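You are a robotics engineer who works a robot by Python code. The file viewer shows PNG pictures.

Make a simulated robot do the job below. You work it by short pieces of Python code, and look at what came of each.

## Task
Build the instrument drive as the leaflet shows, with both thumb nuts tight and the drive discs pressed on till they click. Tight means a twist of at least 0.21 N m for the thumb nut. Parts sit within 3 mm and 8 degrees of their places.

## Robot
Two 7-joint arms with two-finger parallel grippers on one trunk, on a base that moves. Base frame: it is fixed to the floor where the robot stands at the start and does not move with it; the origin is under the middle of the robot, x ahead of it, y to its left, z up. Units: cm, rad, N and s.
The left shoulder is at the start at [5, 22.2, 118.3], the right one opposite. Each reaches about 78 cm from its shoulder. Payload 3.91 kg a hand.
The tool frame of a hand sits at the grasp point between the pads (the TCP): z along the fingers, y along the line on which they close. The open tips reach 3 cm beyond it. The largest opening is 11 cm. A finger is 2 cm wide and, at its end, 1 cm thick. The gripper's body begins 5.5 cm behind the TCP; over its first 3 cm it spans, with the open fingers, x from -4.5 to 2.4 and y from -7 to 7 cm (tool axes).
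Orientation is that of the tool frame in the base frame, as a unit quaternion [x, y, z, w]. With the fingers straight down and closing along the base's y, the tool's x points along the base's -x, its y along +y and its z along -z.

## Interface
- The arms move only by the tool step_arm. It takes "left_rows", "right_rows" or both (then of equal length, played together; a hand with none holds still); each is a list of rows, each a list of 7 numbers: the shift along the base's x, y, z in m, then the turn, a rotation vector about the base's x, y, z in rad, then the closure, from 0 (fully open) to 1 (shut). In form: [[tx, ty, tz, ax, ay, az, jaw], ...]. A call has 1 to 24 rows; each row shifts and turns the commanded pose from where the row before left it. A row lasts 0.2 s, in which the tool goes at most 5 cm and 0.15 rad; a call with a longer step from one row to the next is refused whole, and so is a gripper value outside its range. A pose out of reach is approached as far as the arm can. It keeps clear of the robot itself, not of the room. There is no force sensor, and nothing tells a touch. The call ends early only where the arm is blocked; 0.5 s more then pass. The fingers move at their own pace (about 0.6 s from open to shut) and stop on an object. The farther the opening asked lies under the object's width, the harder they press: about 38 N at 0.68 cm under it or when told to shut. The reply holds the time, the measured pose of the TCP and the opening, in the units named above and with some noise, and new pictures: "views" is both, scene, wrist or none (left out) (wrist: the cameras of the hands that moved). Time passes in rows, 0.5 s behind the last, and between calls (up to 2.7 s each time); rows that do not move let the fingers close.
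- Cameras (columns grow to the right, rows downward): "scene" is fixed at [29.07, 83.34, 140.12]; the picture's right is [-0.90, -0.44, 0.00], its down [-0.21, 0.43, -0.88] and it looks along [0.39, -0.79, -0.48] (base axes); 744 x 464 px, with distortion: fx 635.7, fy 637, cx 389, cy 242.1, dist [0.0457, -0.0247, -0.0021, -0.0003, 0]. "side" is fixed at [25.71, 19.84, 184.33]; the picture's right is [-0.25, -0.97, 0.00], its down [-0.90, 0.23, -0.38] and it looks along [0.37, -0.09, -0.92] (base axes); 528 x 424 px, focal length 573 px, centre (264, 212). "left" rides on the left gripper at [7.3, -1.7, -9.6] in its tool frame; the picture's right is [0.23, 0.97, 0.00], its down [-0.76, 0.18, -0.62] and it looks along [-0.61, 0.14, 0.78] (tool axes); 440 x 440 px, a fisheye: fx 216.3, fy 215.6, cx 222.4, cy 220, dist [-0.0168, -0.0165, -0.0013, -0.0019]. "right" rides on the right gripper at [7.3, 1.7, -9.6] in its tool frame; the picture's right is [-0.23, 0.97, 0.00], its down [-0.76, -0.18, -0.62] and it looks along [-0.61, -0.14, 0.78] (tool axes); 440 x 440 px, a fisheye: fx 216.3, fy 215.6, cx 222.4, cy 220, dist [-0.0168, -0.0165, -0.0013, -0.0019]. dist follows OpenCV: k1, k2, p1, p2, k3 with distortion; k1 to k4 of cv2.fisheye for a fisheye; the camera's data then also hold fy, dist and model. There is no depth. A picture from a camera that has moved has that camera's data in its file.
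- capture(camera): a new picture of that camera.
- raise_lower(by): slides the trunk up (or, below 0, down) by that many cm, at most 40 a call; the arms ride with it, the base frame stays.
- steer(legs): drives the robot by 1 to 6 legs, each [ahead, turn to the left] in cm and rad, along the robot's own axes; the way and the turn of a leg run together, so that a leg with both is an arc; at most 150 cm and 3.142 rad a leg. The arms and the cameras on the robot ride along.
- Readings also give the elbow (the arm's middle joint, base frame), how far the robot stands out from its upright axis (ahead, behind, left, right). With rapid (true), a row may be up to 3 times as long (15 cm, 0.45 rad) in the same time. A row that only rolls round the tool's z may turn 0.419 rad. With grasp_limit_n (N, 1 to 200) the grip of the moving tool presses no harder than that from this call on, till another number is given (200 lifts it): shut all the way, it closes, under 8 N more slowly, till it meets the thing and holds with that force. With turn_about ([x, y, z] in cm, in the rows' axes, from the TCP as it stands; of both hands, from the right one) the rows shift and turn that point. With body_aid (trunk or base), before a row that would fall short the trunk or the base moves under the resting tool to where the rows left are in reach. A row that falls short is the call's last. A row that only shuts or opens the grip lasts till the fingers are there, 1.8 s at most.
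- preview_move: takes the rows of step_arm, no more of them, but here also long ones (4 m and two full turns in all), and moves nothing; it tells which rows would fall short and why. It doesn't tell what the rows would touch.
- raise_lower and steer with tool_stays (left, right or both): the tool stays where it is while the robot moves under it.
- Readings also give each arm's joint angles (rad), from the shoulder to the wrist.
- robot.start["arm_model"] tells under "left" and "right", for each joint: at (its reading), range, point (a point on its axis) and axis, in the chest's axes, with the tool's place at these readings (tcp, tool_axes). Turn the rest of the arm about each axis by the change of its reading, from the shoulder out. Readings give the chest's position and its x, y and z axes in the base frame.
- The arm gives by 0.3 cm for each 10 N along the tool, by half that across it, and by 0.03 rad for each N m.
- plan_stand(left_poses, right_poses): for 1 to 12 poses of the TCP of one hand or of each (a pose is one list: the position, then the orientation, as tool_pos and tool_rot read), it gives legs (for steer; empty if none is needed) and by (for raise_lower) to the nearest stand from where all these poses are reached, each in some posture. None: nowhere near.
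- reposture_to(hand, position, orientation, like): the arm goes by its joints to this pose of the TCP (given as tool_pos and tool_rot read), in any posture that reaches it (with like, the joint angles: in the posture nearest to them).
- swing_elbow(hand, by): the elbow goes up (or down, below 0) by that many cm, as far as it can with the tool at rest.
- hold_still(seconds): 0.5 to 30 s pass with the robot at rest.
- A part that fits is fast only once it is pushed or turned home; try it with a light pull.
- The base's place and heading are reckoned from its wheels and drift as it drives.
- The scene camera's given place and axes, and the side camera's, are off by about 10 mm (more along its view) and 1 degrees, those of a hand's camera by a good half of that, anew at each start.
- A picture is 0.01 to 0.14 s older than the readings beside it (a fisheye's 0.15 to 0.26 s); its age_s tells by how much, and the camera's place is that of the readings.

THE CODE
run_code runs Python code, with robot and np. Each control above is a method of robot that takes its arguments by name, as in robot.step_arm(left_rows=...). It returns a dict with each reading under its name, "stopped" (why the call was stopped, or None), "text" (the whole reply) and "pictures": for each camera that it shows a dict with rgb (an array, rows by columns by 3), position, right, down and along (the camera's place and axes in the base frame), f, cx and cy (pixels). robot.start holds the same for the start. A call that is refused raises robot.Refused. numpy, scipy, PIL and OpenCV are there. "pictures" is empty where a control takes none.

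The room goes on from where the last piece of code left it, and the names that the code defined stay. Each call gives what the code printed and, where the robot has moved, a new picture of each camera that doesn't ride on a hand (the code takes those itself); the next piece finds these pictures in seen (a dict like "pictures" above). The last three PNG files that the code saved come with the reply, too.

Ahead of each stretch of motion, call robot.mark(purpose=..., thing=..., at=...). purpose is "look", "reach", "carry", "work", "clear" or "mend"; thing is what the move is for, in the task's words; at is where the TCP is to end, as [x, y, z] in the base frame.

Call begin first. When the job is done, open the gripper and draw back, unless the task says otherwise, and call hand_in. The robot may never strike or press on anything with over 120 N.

Request:
begin()

```text
The code runs in /workdir/runs/start0.
time_s: 0.0
left_tool_pos: [30.35, 15.43, 116.61]
left_tool_rot: [-0.001, 1.0, 0.0, -0.001]
left_finger_gap: 11.0
left_joint angles: [2.056, 0.82, -1.443, 2.142, 2.122, -1.782, 1.403]
left_elbow: [24.05, 42.75, 128.7]
right_tool_pos: [37.08, -16.03, 114.15]
right_tool_rot: [0.0, 1.0, 0.0, 0.0]
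right_finger_gap: 10.97
right_joint angles: [1.737, 0.754, -1.246, 1.963, -1.276, 1.922, -1.859]
right_elbow: [27.46, -41.07, 122.22]
trunk travel left (down, up): [-42.5, 5.7]
robot x, y, heading: [-0.09, -0.19, 0.002]
stands out: [41.5, 29.3, 48.8, 47.9]
chest position: [0.01, -0.14, 118.29]
chest axes: [[1.0, 0.0, 0.0], [0.0, 1.0, 0.0], [0.0, 0.0, 1.0]]
at 0 s; pictures: scene, side
```

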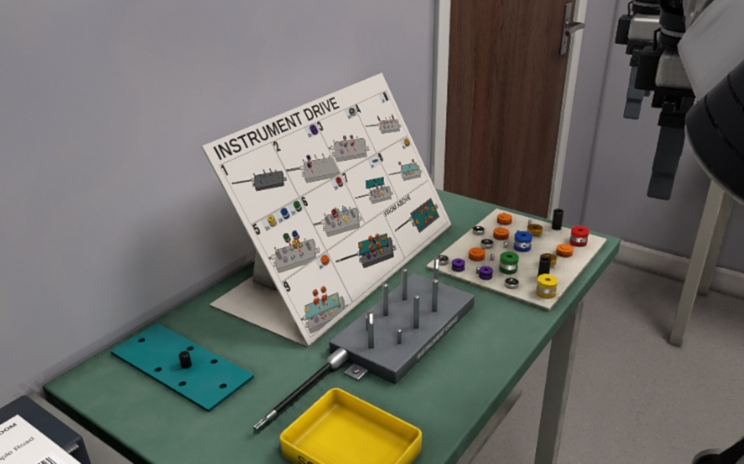

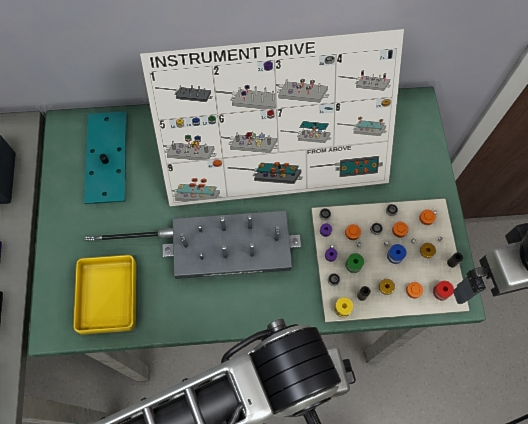

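```python
from PIL import Image
import cv2, json
print(robot.start.keys())
for k,v in robot.start.items():
    if k not in('pictures','text'): print(k, v)
P=robot.start['pictures']
for k,p in P.items():
    print(k,{a:(b if a!='rgb' else b.shape) for a,b in p.items()})
def save(img,name,box=None,s=1):
    if box is not None:
        x0,y0,x1,y1=box; img=img[y0:y1,x0:x1]
    if s!=1: img=cv2.resize(img,None,fx=s,fy=s,interpolation=cv2.INTER_CUBIC)
    Image.fromarray(img).save(name)
save(P['scene']['rgb'],'a.png',(190,60,470,350),4)
save(P['side']['rgb'],'b.png',(130,20,420,215),5)
save(P['side']['rgb'],'c.png',(60,180,490,345),3.5)
```

```text
dict_keys(['stopped', 'text', 'time_s', 'left_tool_pos', 'left_tool_rot', 'left_finger_gap', 'left_joint angles', 'left_elbow', 'right_tool_pos', 'right_tool_rot', 'right_finger_gap', 'right_joint angles', 'right_elbow', 'trunk travel left (down, up)', 'robot x, y, heading', 'stands out', 'chest position', 'chest axes', 'pictures', 'arm_model'])
stopped None
time_s 0.0
left_tool_pos [30.35, 15.43, 116.61]
left_tool_rot [-0.001, 1.0, 0.0, -0.001]
left_finger_gap 11.0
left_joint angles [2.056, 0.82, -1.443, 2.142, 2.122, -1.782, 1.403]
left_elbow [24.05, 42.75, 128.7]
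right_tool_pos [37.08, -16.03, 114.15]
right_tool_rot [0.0, 1.0, 0.0, 0.0]
right_finger_gap 10.97
right_joint angles [1.737, 0.754, -1.246, 1.963, -1.276, 1.922, -1.859]
right_elbow [27.46, -41.07, 122.22]
trunk travel left (down, up) [-42.5, 5.7]
robot x, y, heading [-0.09, -0.19, 0.002]
stands out [41.5, 29.3, 48.8, 47.9]
chest position [0.01, -0.14, 118.29]
chest axes [[1.0, 0.0, 0.0], [0.0, 1.0, 0.0], [0.0, 0.0, 1.0]]
arm_model {'left': {'at': [2.05582, 0.821, -1.44286, 2.14134, 2.1218, -1.78128, 1.40255], 'range': [[-1.15192, 2.96706], [-0.40143, 2.56563], [-2.56563, 2.56563], [0.03491, 2.51327], [-2.86234, 2.86234], [-2.00713, 2.00713], [-3.00197, 3.00197]], 'point': [[5.0, 15.78, 0.0], [5.0, 22.22, 0.0], [10.38, 28.76, 2.84], [24.11, 42.65, 10.36], [27.27, 34.27, 13.3], [30.5, 15.39, 17.37], [30.49, 15.39, 11.87]], 'axis': [[0.0, -1.0, 0.0], [-0.4662, 0.0, 0.8847], [-0.6029, -0.7319, -0.3177], [0.5449, -0.0869, -0.834], [-0.1648, 0.9641, -0.2081], [-0.9858, -0.1682, 0.0012], [0.0013, -0.0007, 1.0]], 'slides': [False, False, False, False, False, False, False], 'tcp': [30.47, 15.4, -1.63], 'tool_axes': [[-1.0, -0.0008, 0.0013], [-0.0008, 1.0, 0.0007], [-0.0013, 0.0007, -1.0]]}, 'right': {'at': [1.73695, 0.75485, -1.24529, 1.96419, -1.27549, 1.92231, -1.85912], 'range': [[-1.15192, 2.96706], [-0.40143, 2.56563], [-2.56563, 2.56563], [0.03491, 2.51327], [-2.86234, 2.86234], [-2.00713, 2.00713], [-3.00197, 3.00197]], 'point': [[5.0, -15.78, 0.0], [5.0, -22.22, 0.0], [11.41, -28.34, 1.08], [27.55, -41.23, 4.43], [31.79, -33.68, 8.15], [37.02, -16.05, 14.89], [37.02, -16.05, 9.39]], 'axis': [[0.0, -1.0, 0.0], [0.1654, 0.0, -0.9862], [0.7183, -0.6852, 0.1205], [-0.3728, -0.2329, 0.8982], [0.2671, 0.9001, 0.3442], [-0.9587, 0.2845, 0.0], [0.0, -0.0001, -1.0]], 'slides': [False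, False, False, False, False, False, False], 'tcp': [37.02, -16.05, -4.11], 'tool_axes': [[-1.0, 0.0002, 0.0], [0.0002, 1.0, -0.0001], [0.0, -0.0001, -1.0]]}}
scene {'position': array([ 29.07,  83.34, 140.12]), 'right': array([-0.8967, -0.4426,  0.    ]), 'down': array([-0.2131,  0.4318, -0.8764]), 'along': array([ 0.3879, -0.7859, -0.4815]), 'f': 635.7, 'cx': 389.0, 'cy': 242.1, 'fy': 637.0, 'dist': array([ 0.0457, -0.0247, -0.0021, -0.0003,  0.    ]), 'model': 'radial', 'age_s': 0.091, 'rgb': (464, 744, 3)}
right {'position': array([ 29.9 , -14.44, 123.82]), 'right': array([ 2.264e-01,  9.740e-01, -5.000e-04]), 'down': array([ 0.7619, -0.1767,  0.6232]), 'along': array([ 0.607 , -0.1414, -0.7821]), 'f': 216.3, 'cx': 222.4, 'cy': 220.0, 'fy': 215.6, 'dist': array([-0.0168, -0.0165, -0.0013, -0.0019]), 'model': 'fisheye', 'age_s': 0.195, 'rgb': (440, 440, 3)}
left {'position': array([ 23.04,  13.79, 126.28]), 'right': array([-0.2285,  0.9736,  0.0016]), 'down': array([0.7625, 0.1779, 0.622 ]), 'along': array([ 0.6053,  0.1434, -0.7831]), 'f': 216.3, 'cx': 222.4, 'cy': 220.0, 'fy': 215.6, 'dist': array([-0.0168, -0.0165, -0.0013, -0.0019]), 'model': 'fisheye', 'age_s': 0.244, 'rgb': (440, 440, 3)}
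side {'position': array([ 25.71,  19.84, 184.33]), 'right': array([-0.2472, -0.969 ,  0.    ]), 'down': array([-0.8959,  0.2285, -0.3809]), 'along': array([ 0.3691, -0.0942, -0.9246]), 'f': 573.1, 'cx': 264.0, 'cy': 212.0, 'age_s': 0.083, 'rgb': (424, 528, 3)}
at 0 s; pictures: a.png, b.png, c.png
```

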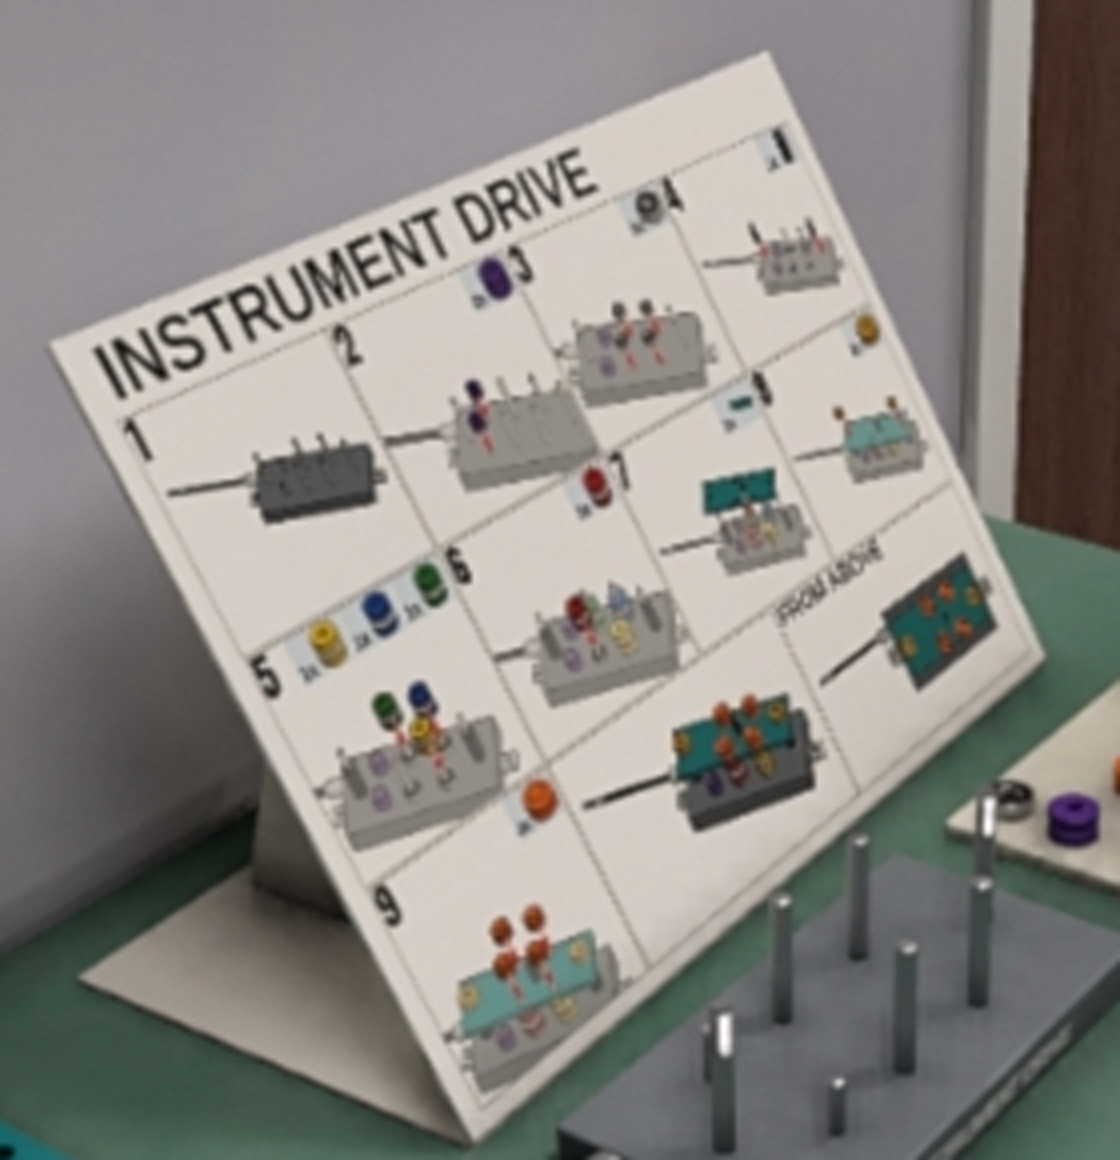

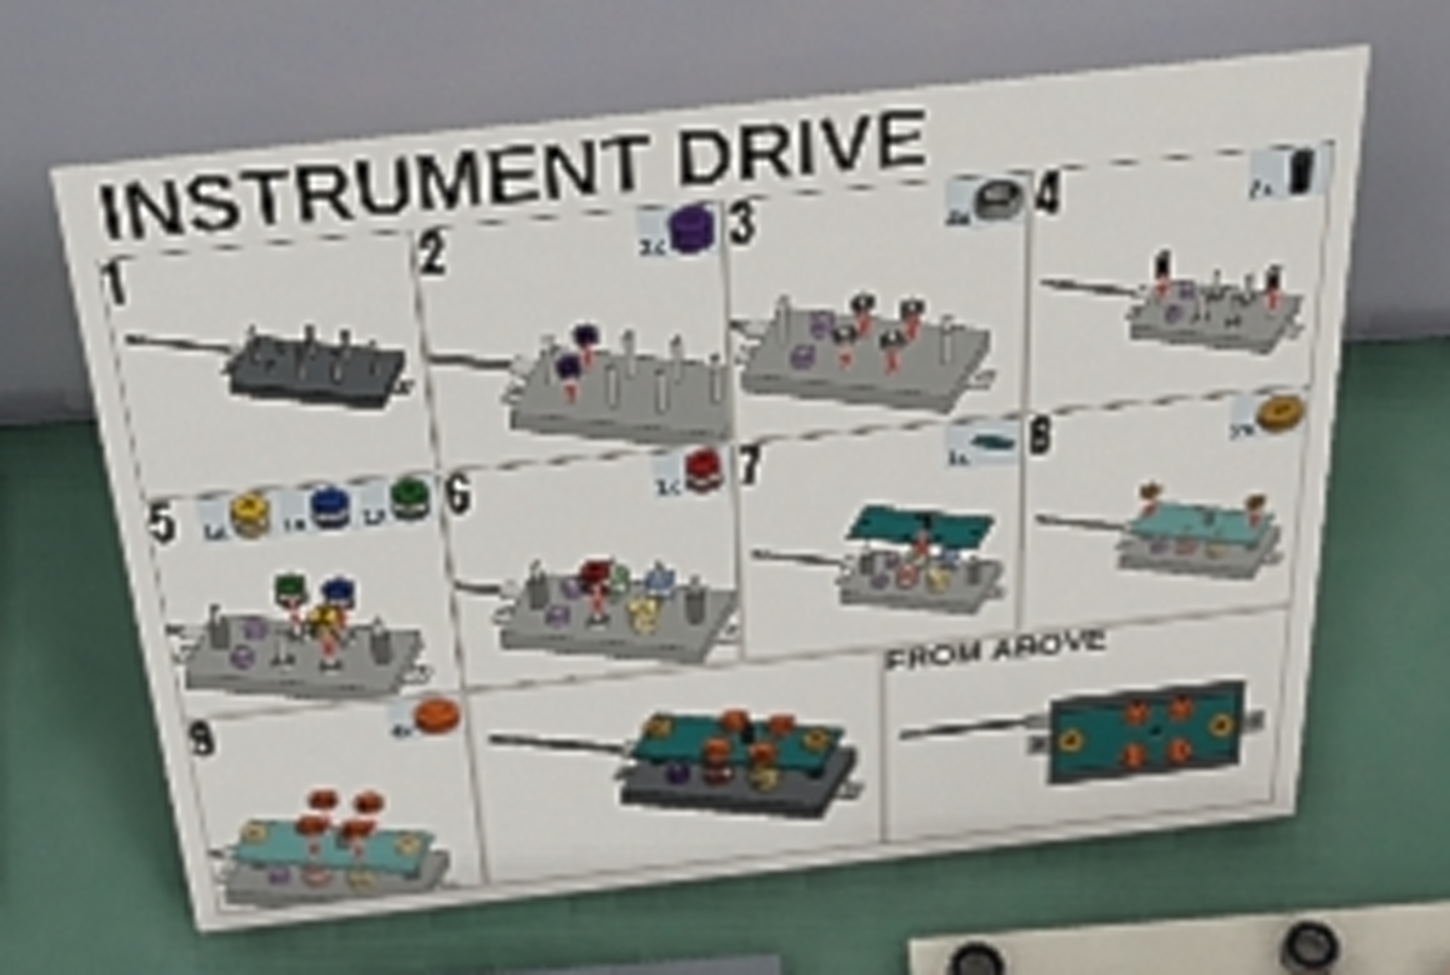

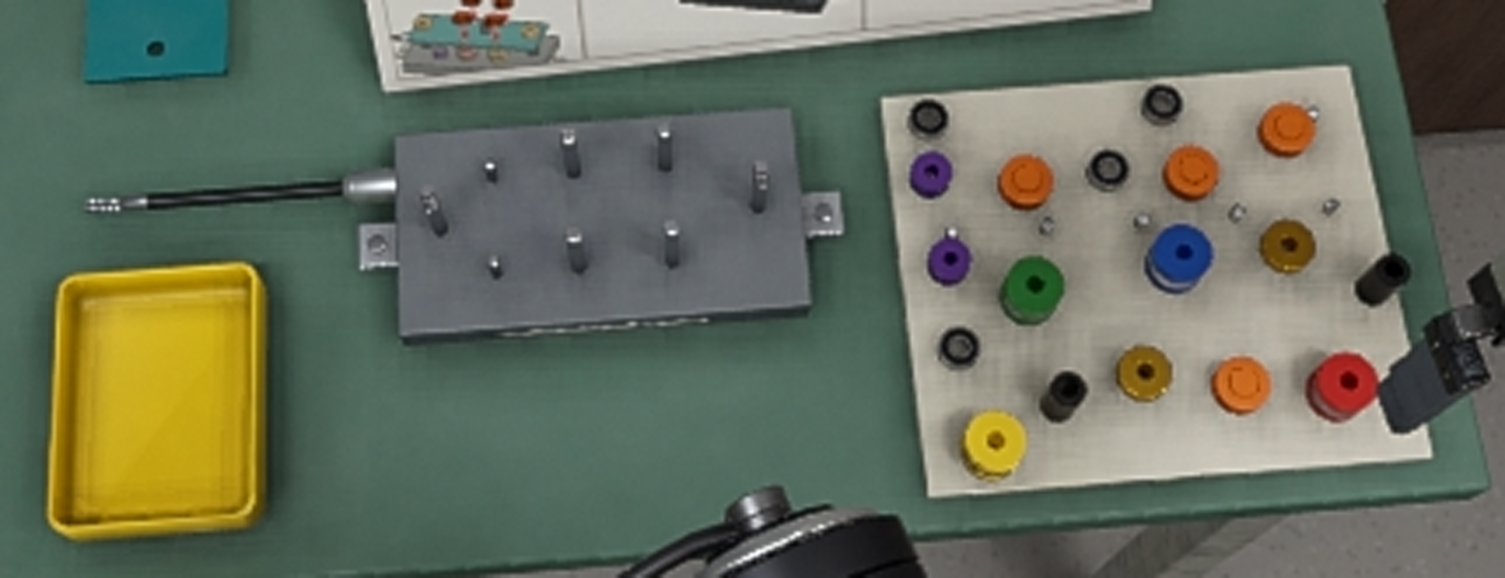

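```python
def cap(c):
    r=robot.capture(camera=c)
    return r['pictures'][c]
r=robot.capture(camera='scene')
print(r.keys()); print(r['text'])
def avg(c,n=8):
    ps=[cap(c) for i in range(n)]
    p=dict(ps[-1]); 
    p['f32']=np.mean([q['rgb'].astype(np.float32) for q in ps],0)
    p['rgb']=np.clip(p['f32']+0.5,0,255).astype(np.uint8)
    for k in ('position','right','down','along'):
        p[k]=np.mean([q[k] for q in ps],0)
    return p
S0={c:avg(c) for c in ('scene','side','left','right')}
save(S0['left']['rgb'],'a.png',None,2.5)
save(S0['right']['rgb'],'b.png',None,2.5)
save(S0['scene']['rgb'],'c.png',(410,185,630,320),6)
```

```text
dict_keys(['stopped', 'text', 'taken', 'pictures'])
taken
at 0 s; pictures: a.png, b.png, c.png
```

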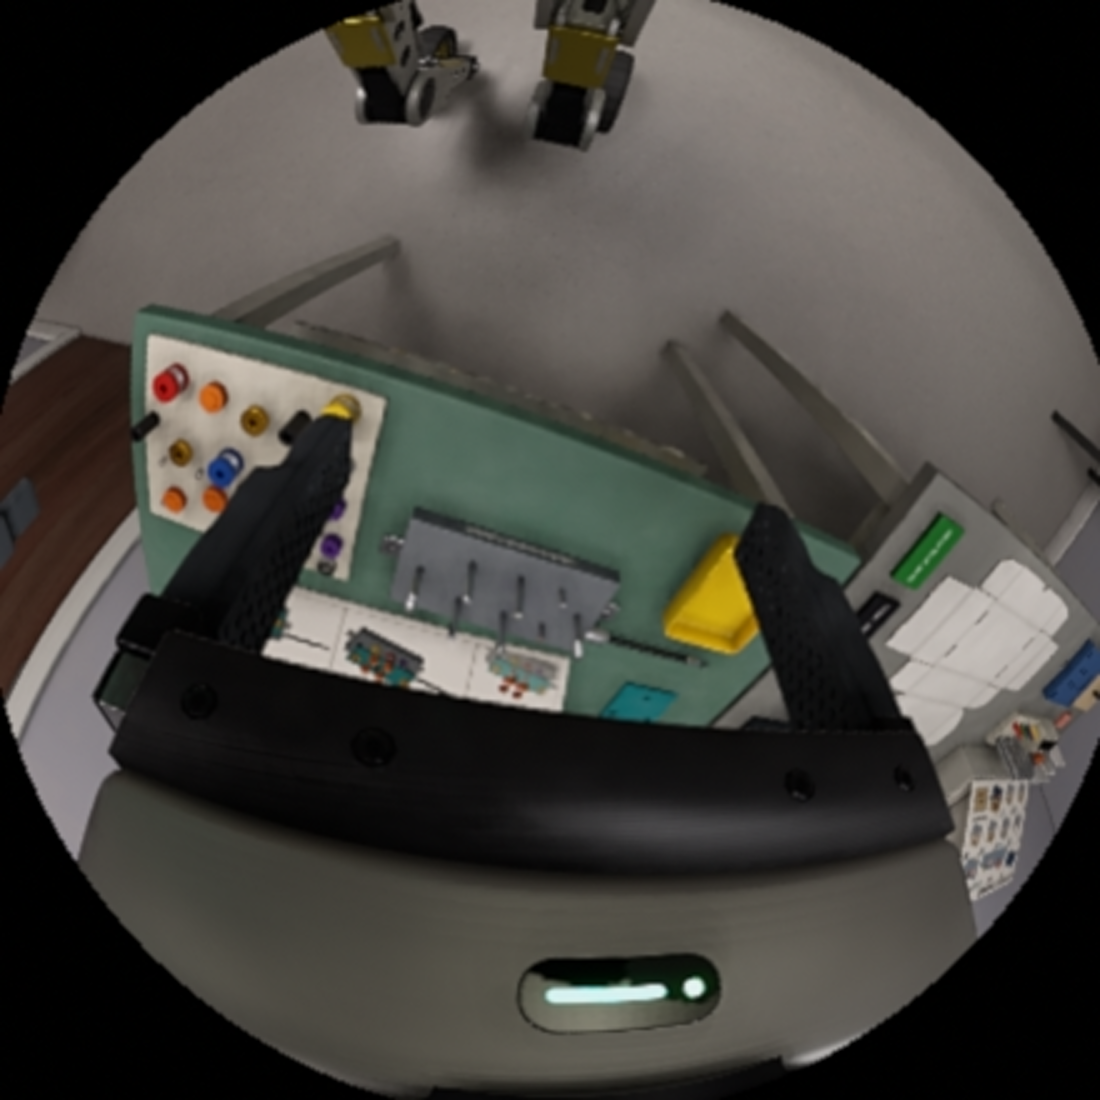

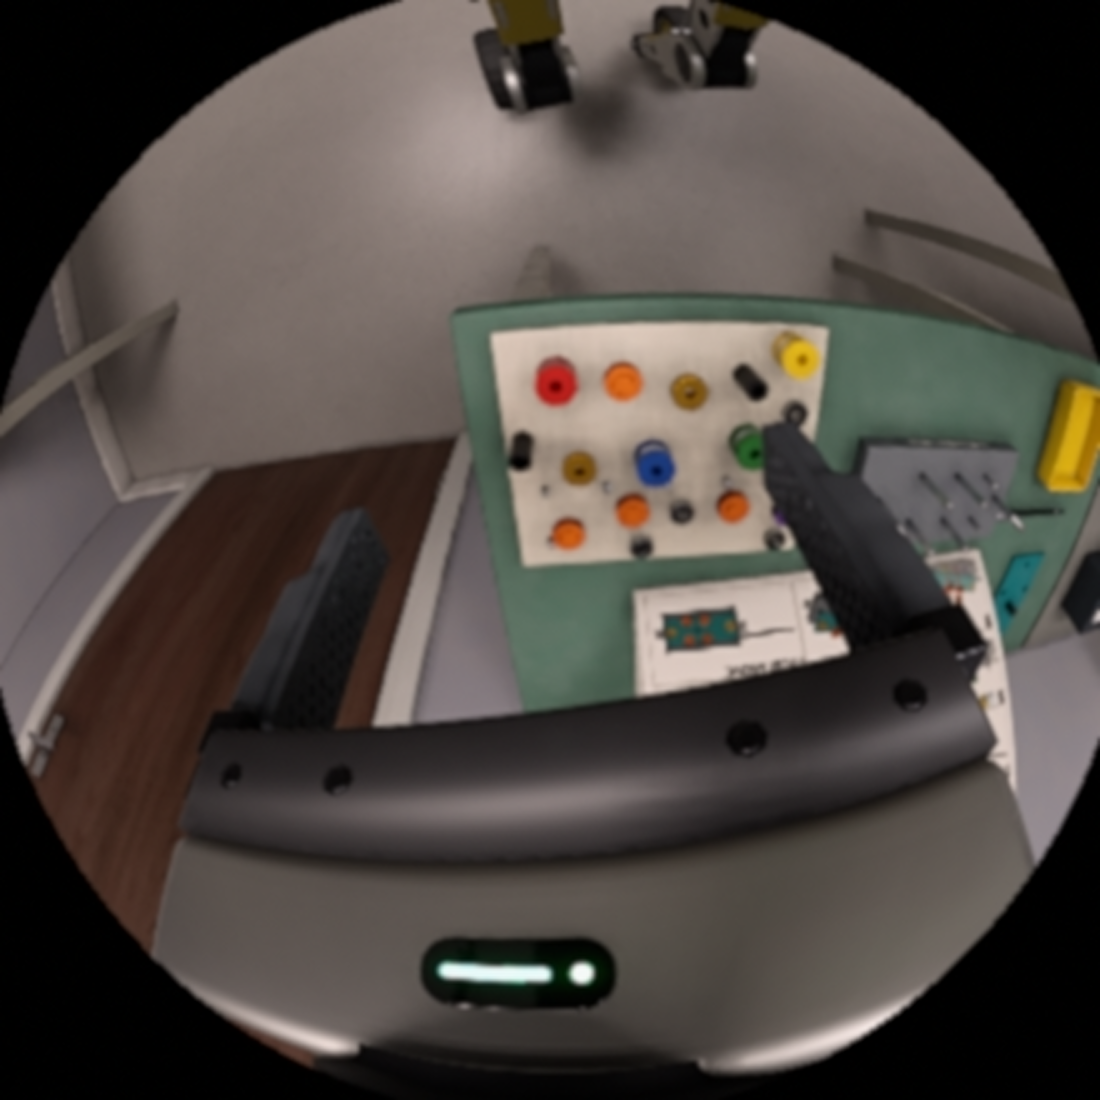

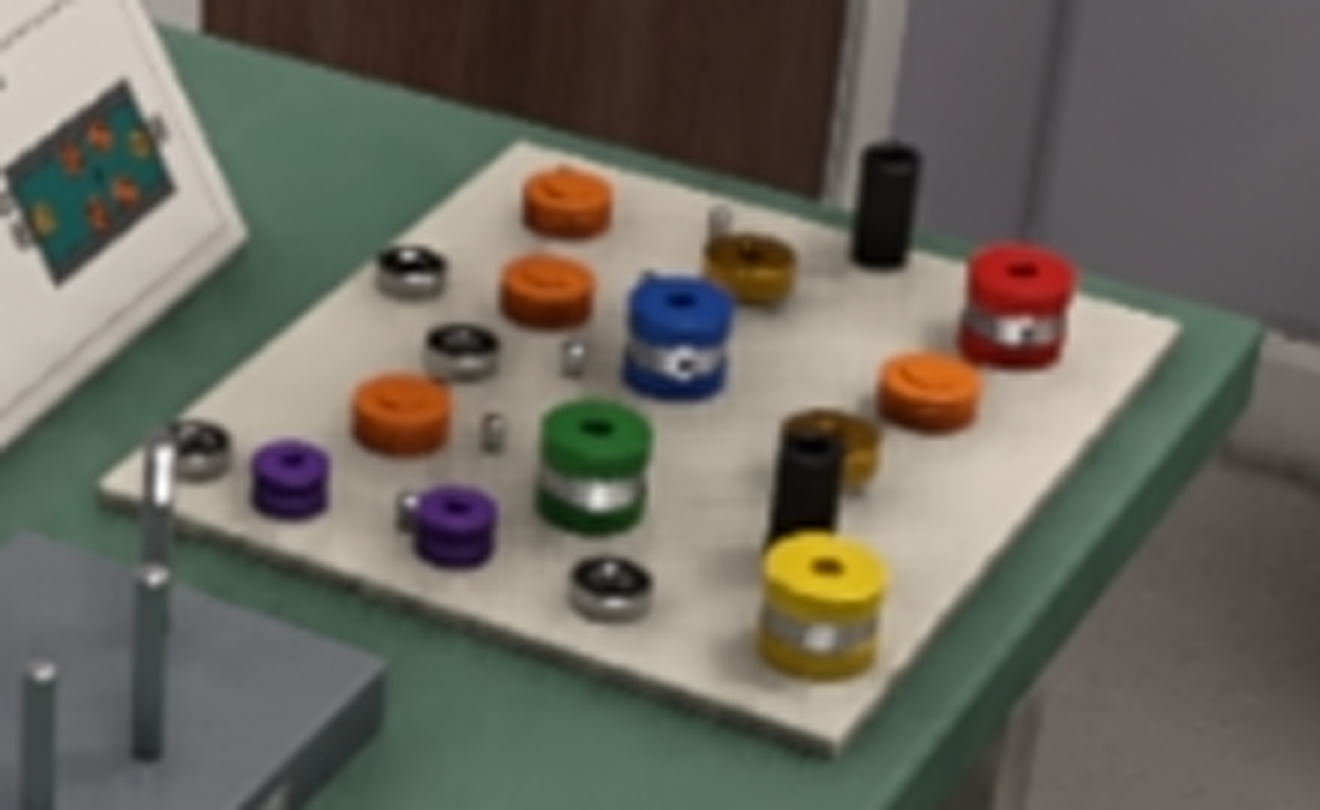

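```python
def up(img,box,s,sharp=0.0):
    x0,y0,x1,y1=box; im=img[y0:y1,x0:x1].astype(np.float32)
    im=cv2.resize(im,None,fx=s,fy=s,interpolation=cv2.INTER_LANCZOS4)
    if sharp>0:
        bl=cv2.GaussianBlur(im,(0,0),s*1.0); im=im+sharp*(im-bl)
    return np.clip(im,0,255).astype(np.uint8)
def sv(im,name): Image.fromarray(im).save(name)
sv(up(S0['side']['f32'],(145,50,290,205),8,0.7),'a.png')
sv(up(S0['side']['f32'],(265,40,405,195),8,0.7),'b.png')
sv(up(S0['scene']['f32'],(240,150,400,345),7,0.7),'c.png')
```

```text
at 0 s; pictures: a.png, b.png, c.png
```

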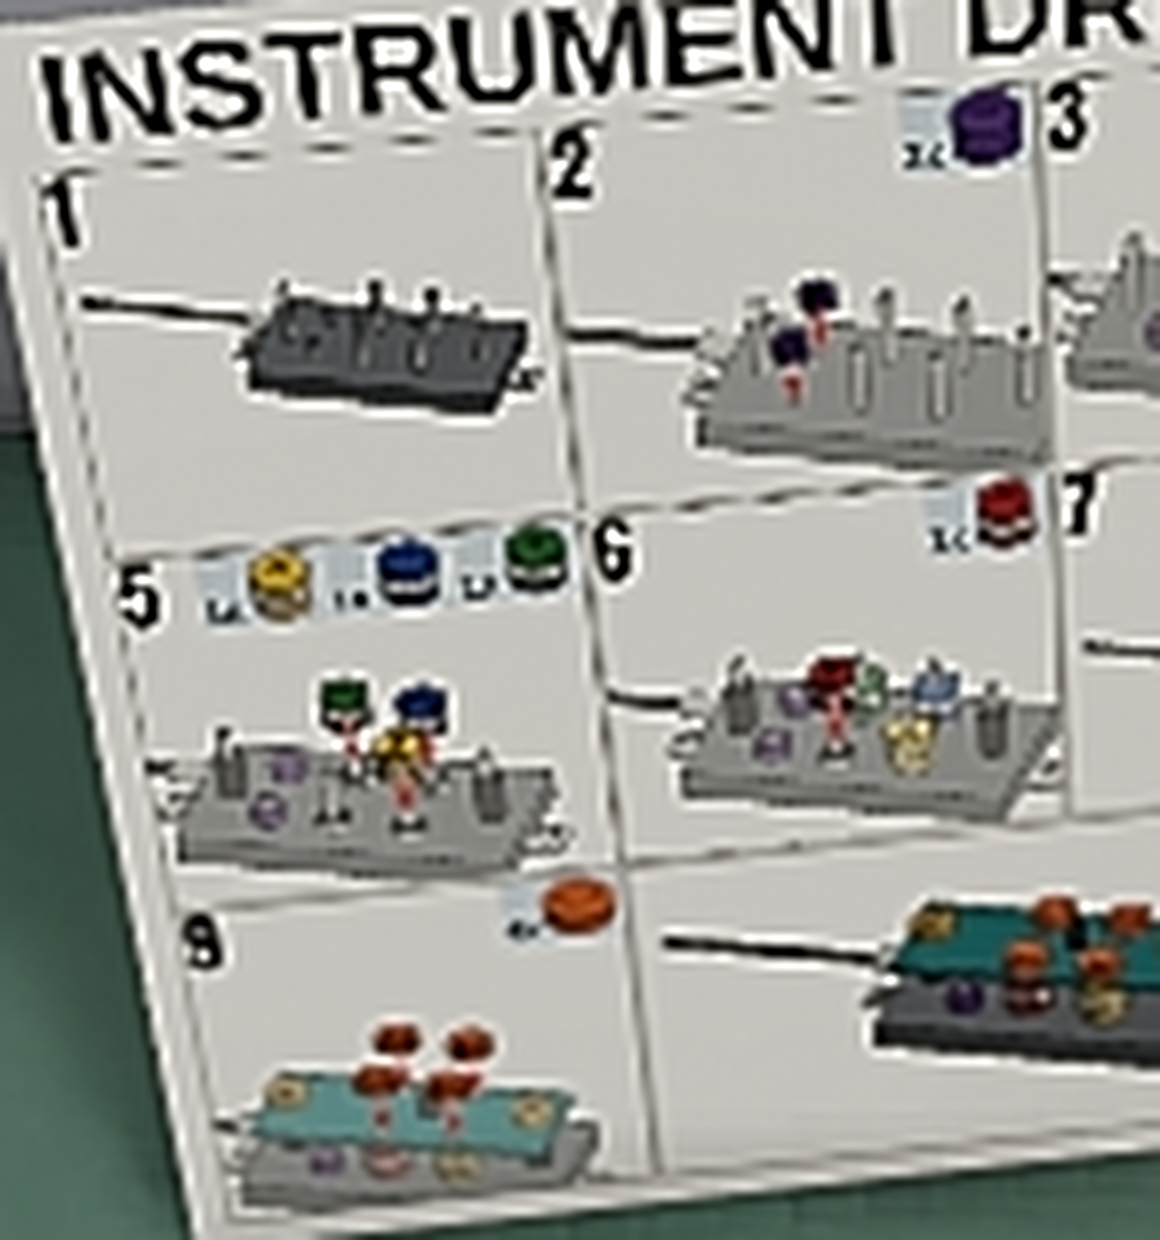

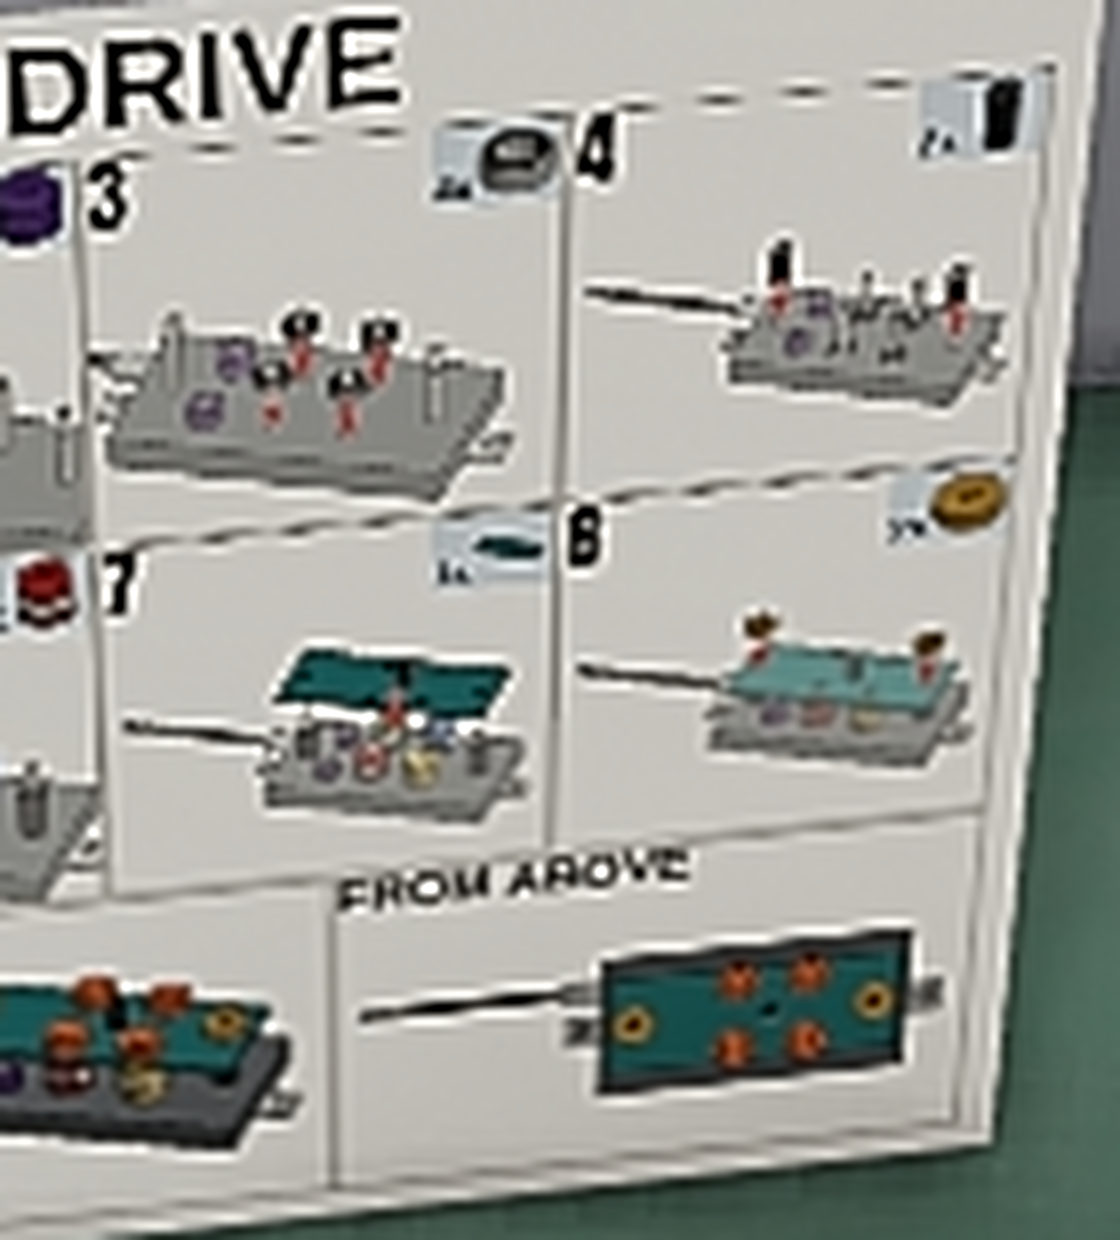

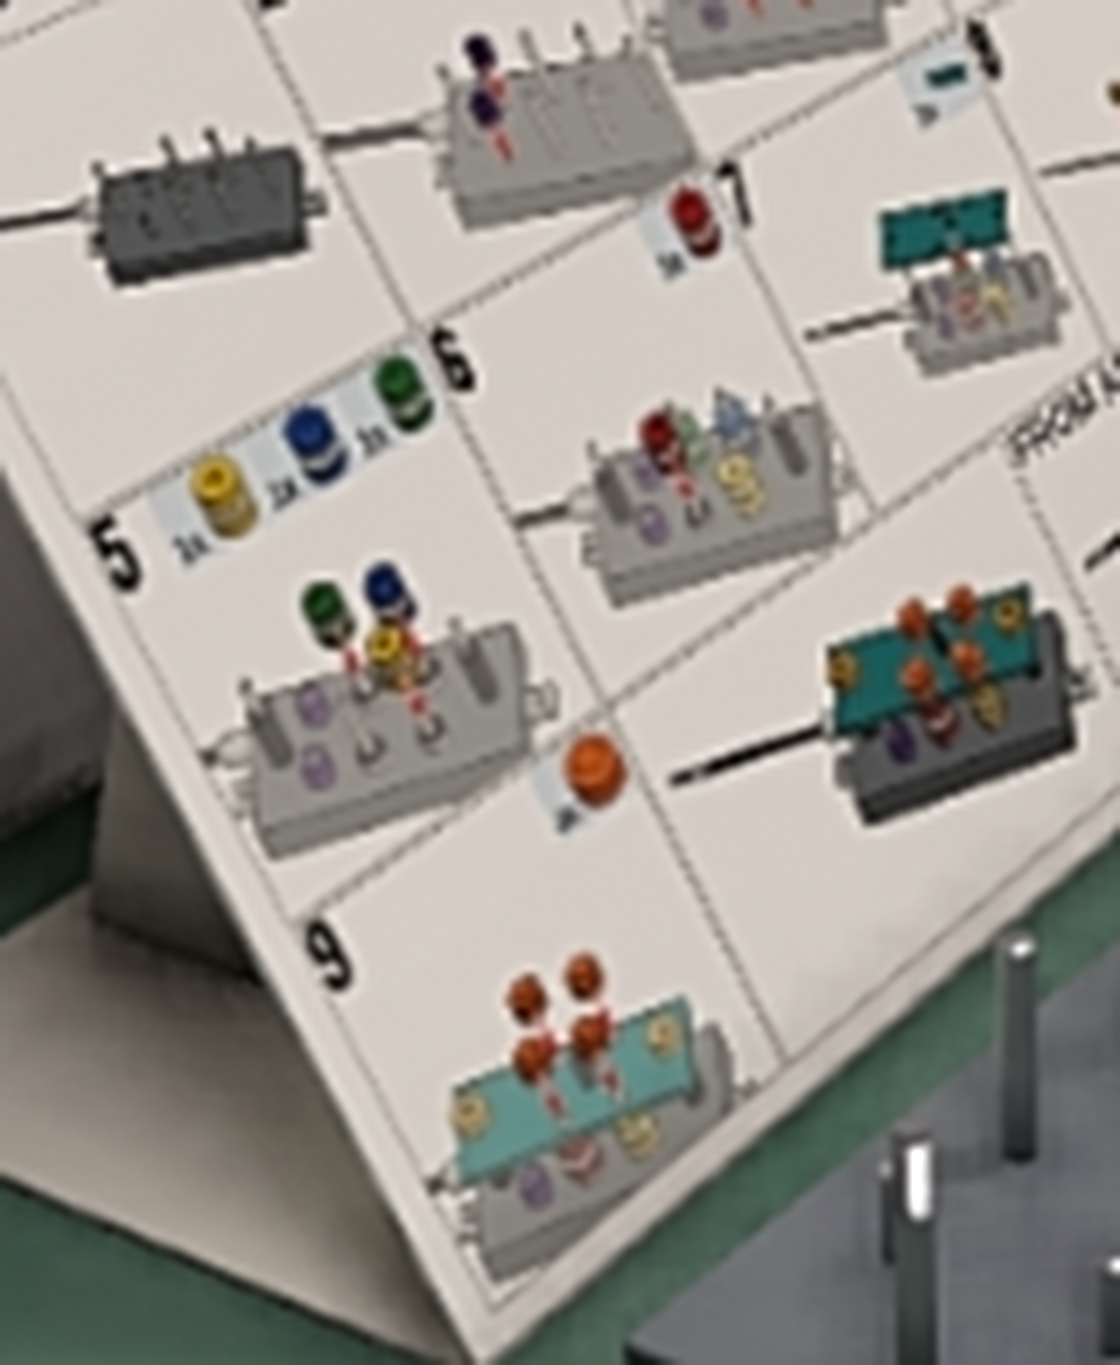

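```python
from PIL import ImageDraw
def grid(img,box,s,step=10,sharp=0.0,pts=None,gamma=1.0):
    x0,y0,x1,y1=box
    im=up(img,box,s,sharp)
    if gamma!=1: im=(255*(im/255.)**gamma).astype(np.uint8)
    I=Image.fromarray(im); d=ImageDraw.Draw(I)
    if step:
        for x in range((x0+step-1)//step*step,x1,step):
            X=(x-x0+0.5)*s-0.5; d.line([(X,0),(X,8)],fill=(255,255,0)); d.text((X+2,8),str(x),fill=(255,255,0))
        for y in range((y0+step-1)//step*step,y1,step):
            Y=(y-y0+0.5)*s-0.5; d.line([(0,Y),(8,Y)],fill=(255,255,0)); d.text((10,Y-4),str(y),fill=(255,255,0))
    if pts is not None:
        for p in pts:
            X=(p[0]-x0+0.5)*s-0.5;Y=(p[1]-y0+0.5)*s-0.5
            d.line([(X-3,Y),(X+3,Y)],fill=(255,0,255));d.line([(X,Y-3),(X,Y+3)],fill=(255,0,255))
    return np.array(I)
sv(grid(S0['scene']['f32'],(320,250,480,390),8),'a.png')
sv(grid(S0['side']['f32'],(155,200,305,285),9),'b.png')
sv(grid(S0['side']['f32'],(305,190,475,330),8),'c.png')
```

```text
at 0 s; pictures: a.png, b.png, c.png
```

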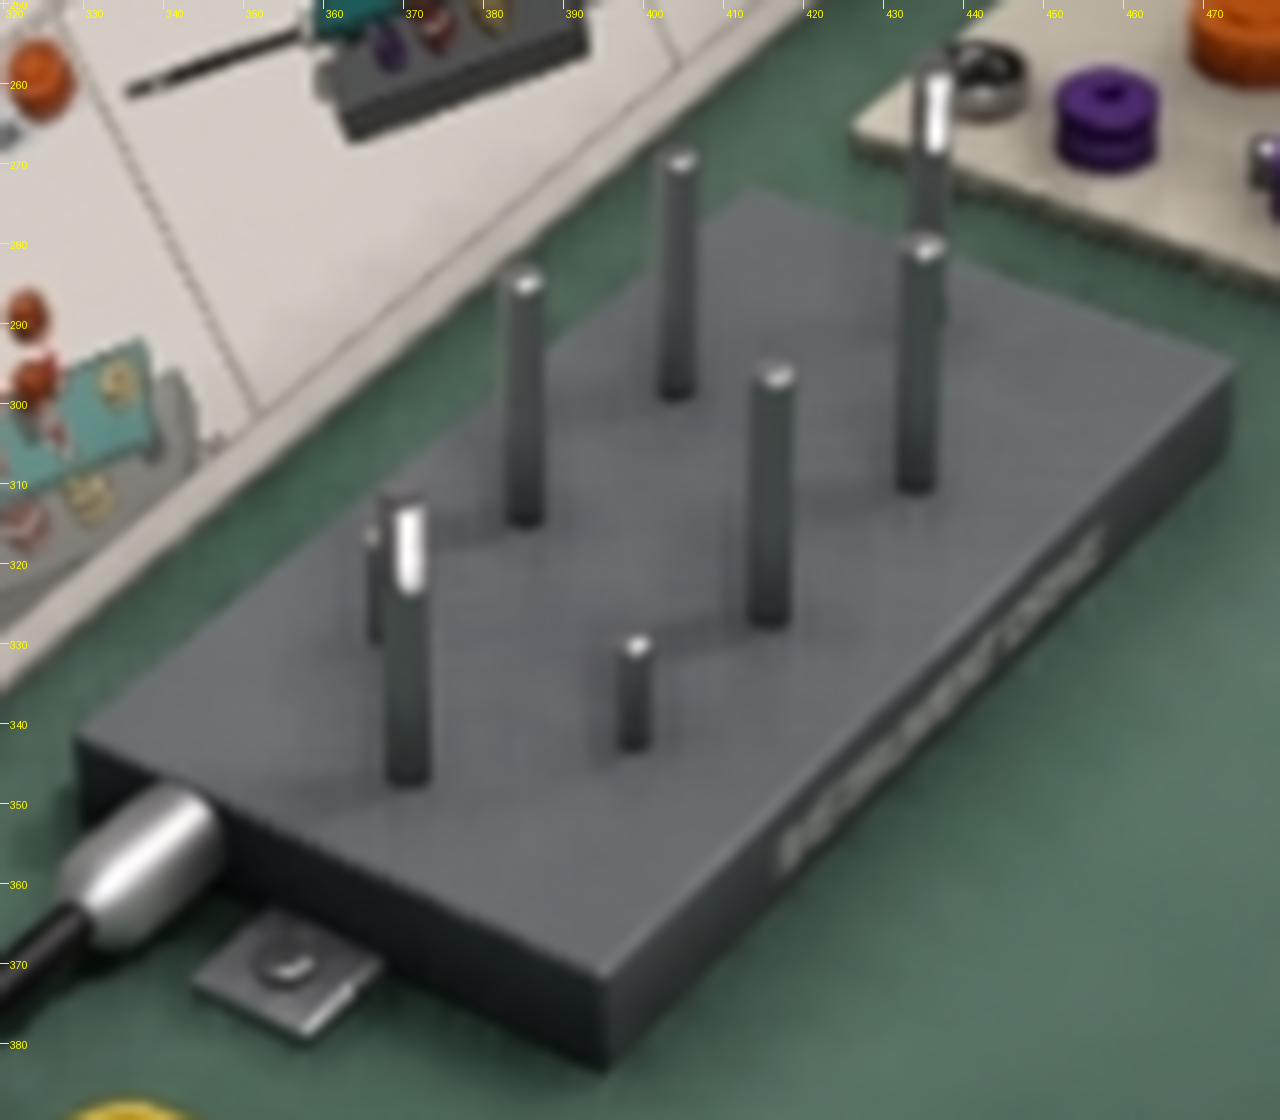

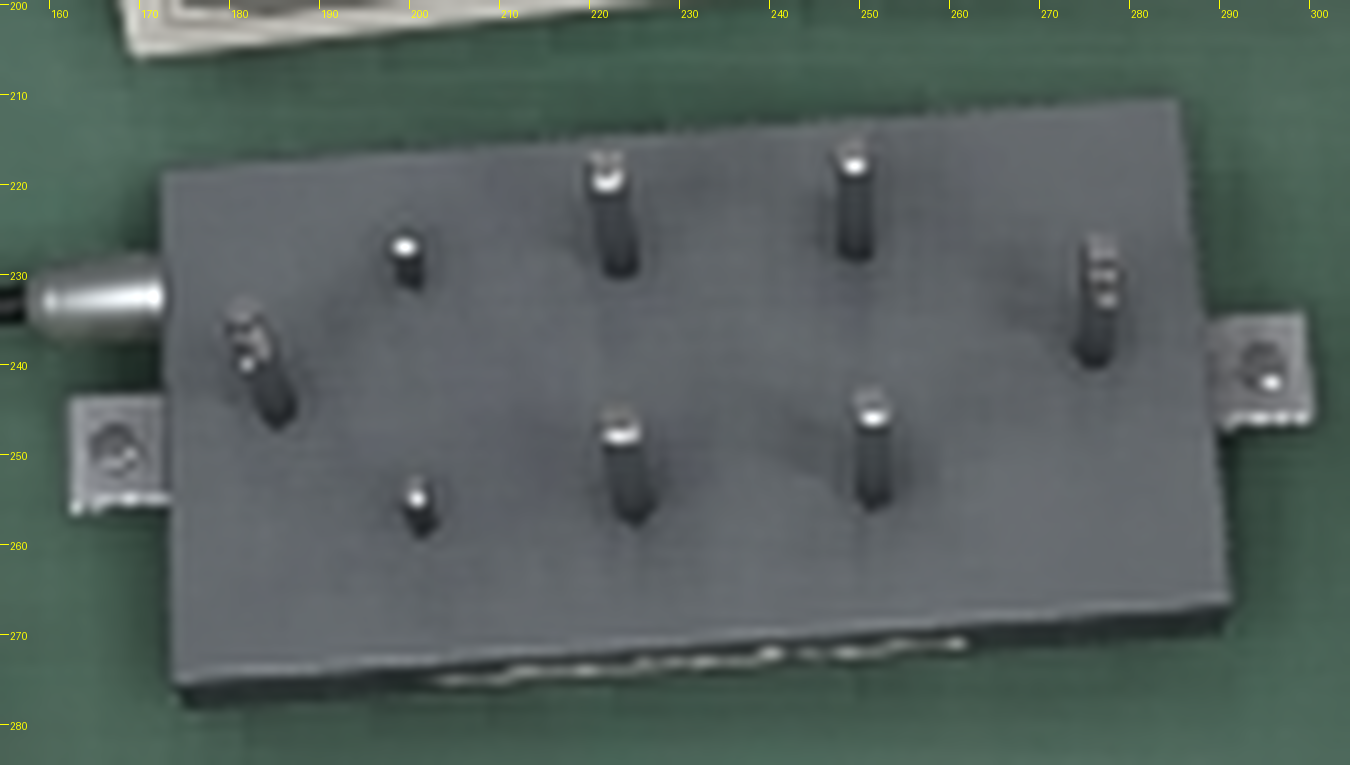

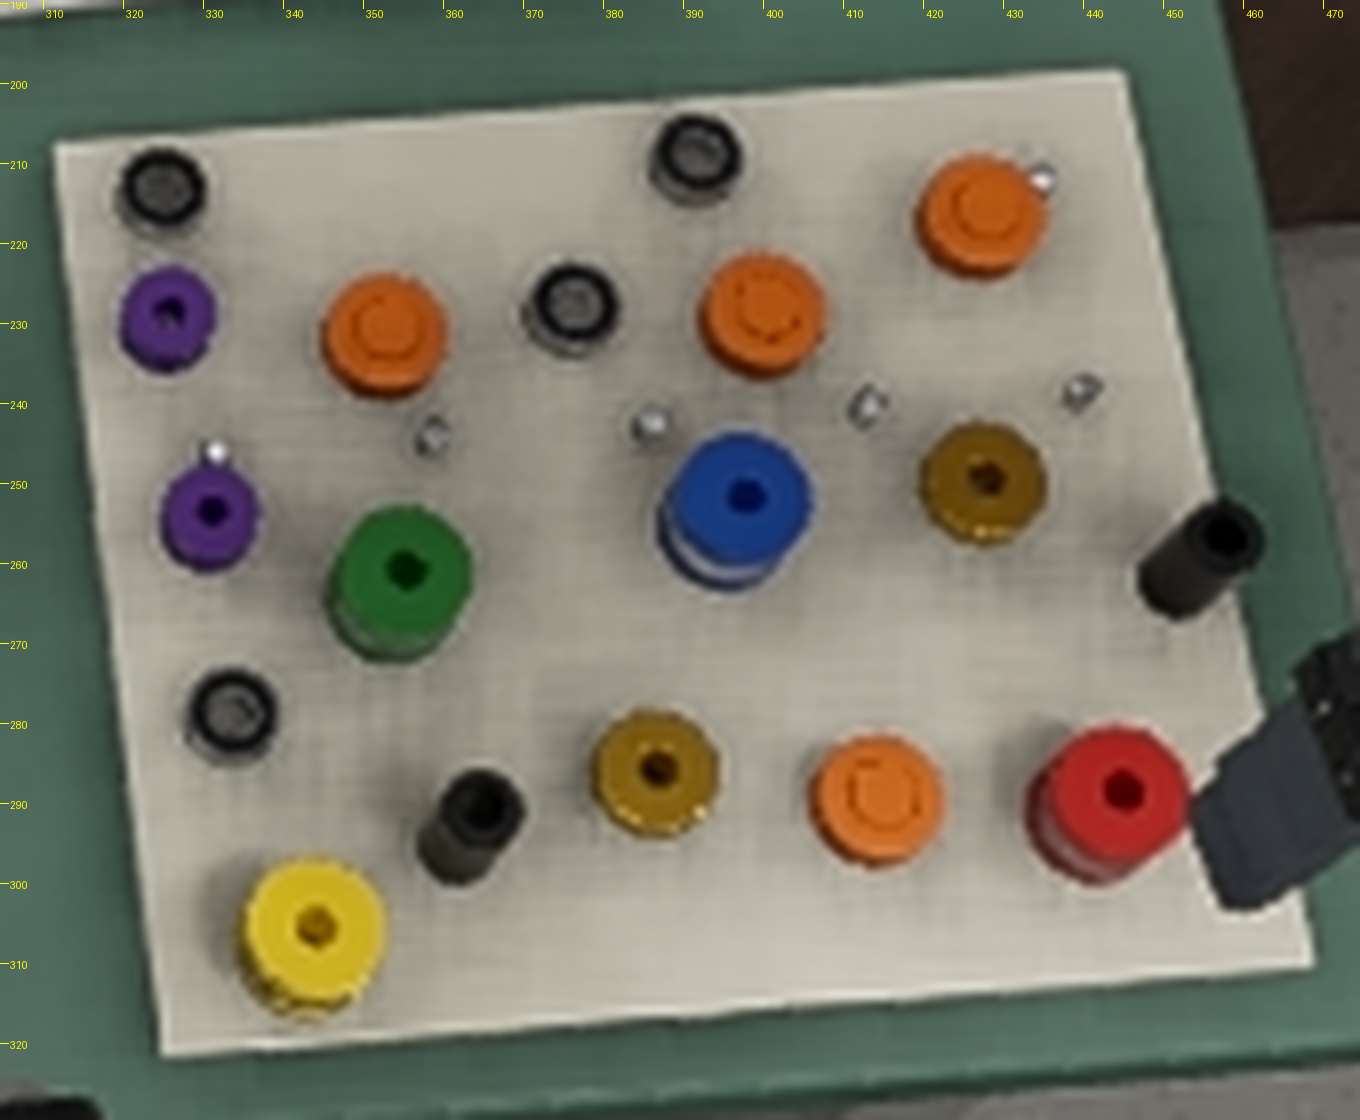

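```python
sv(grid(S0['right']['f32'],(175,110,345,240),8),'a.png')
sv(grid(S0['left']['f32'],(145,190,295,290),9),'b.png')
sv(grid(S0['left']['f32'],(45,115,165,245),9),'c.png')
```

```text
at 0 s; pictures: a.png, b.png, c.png
```

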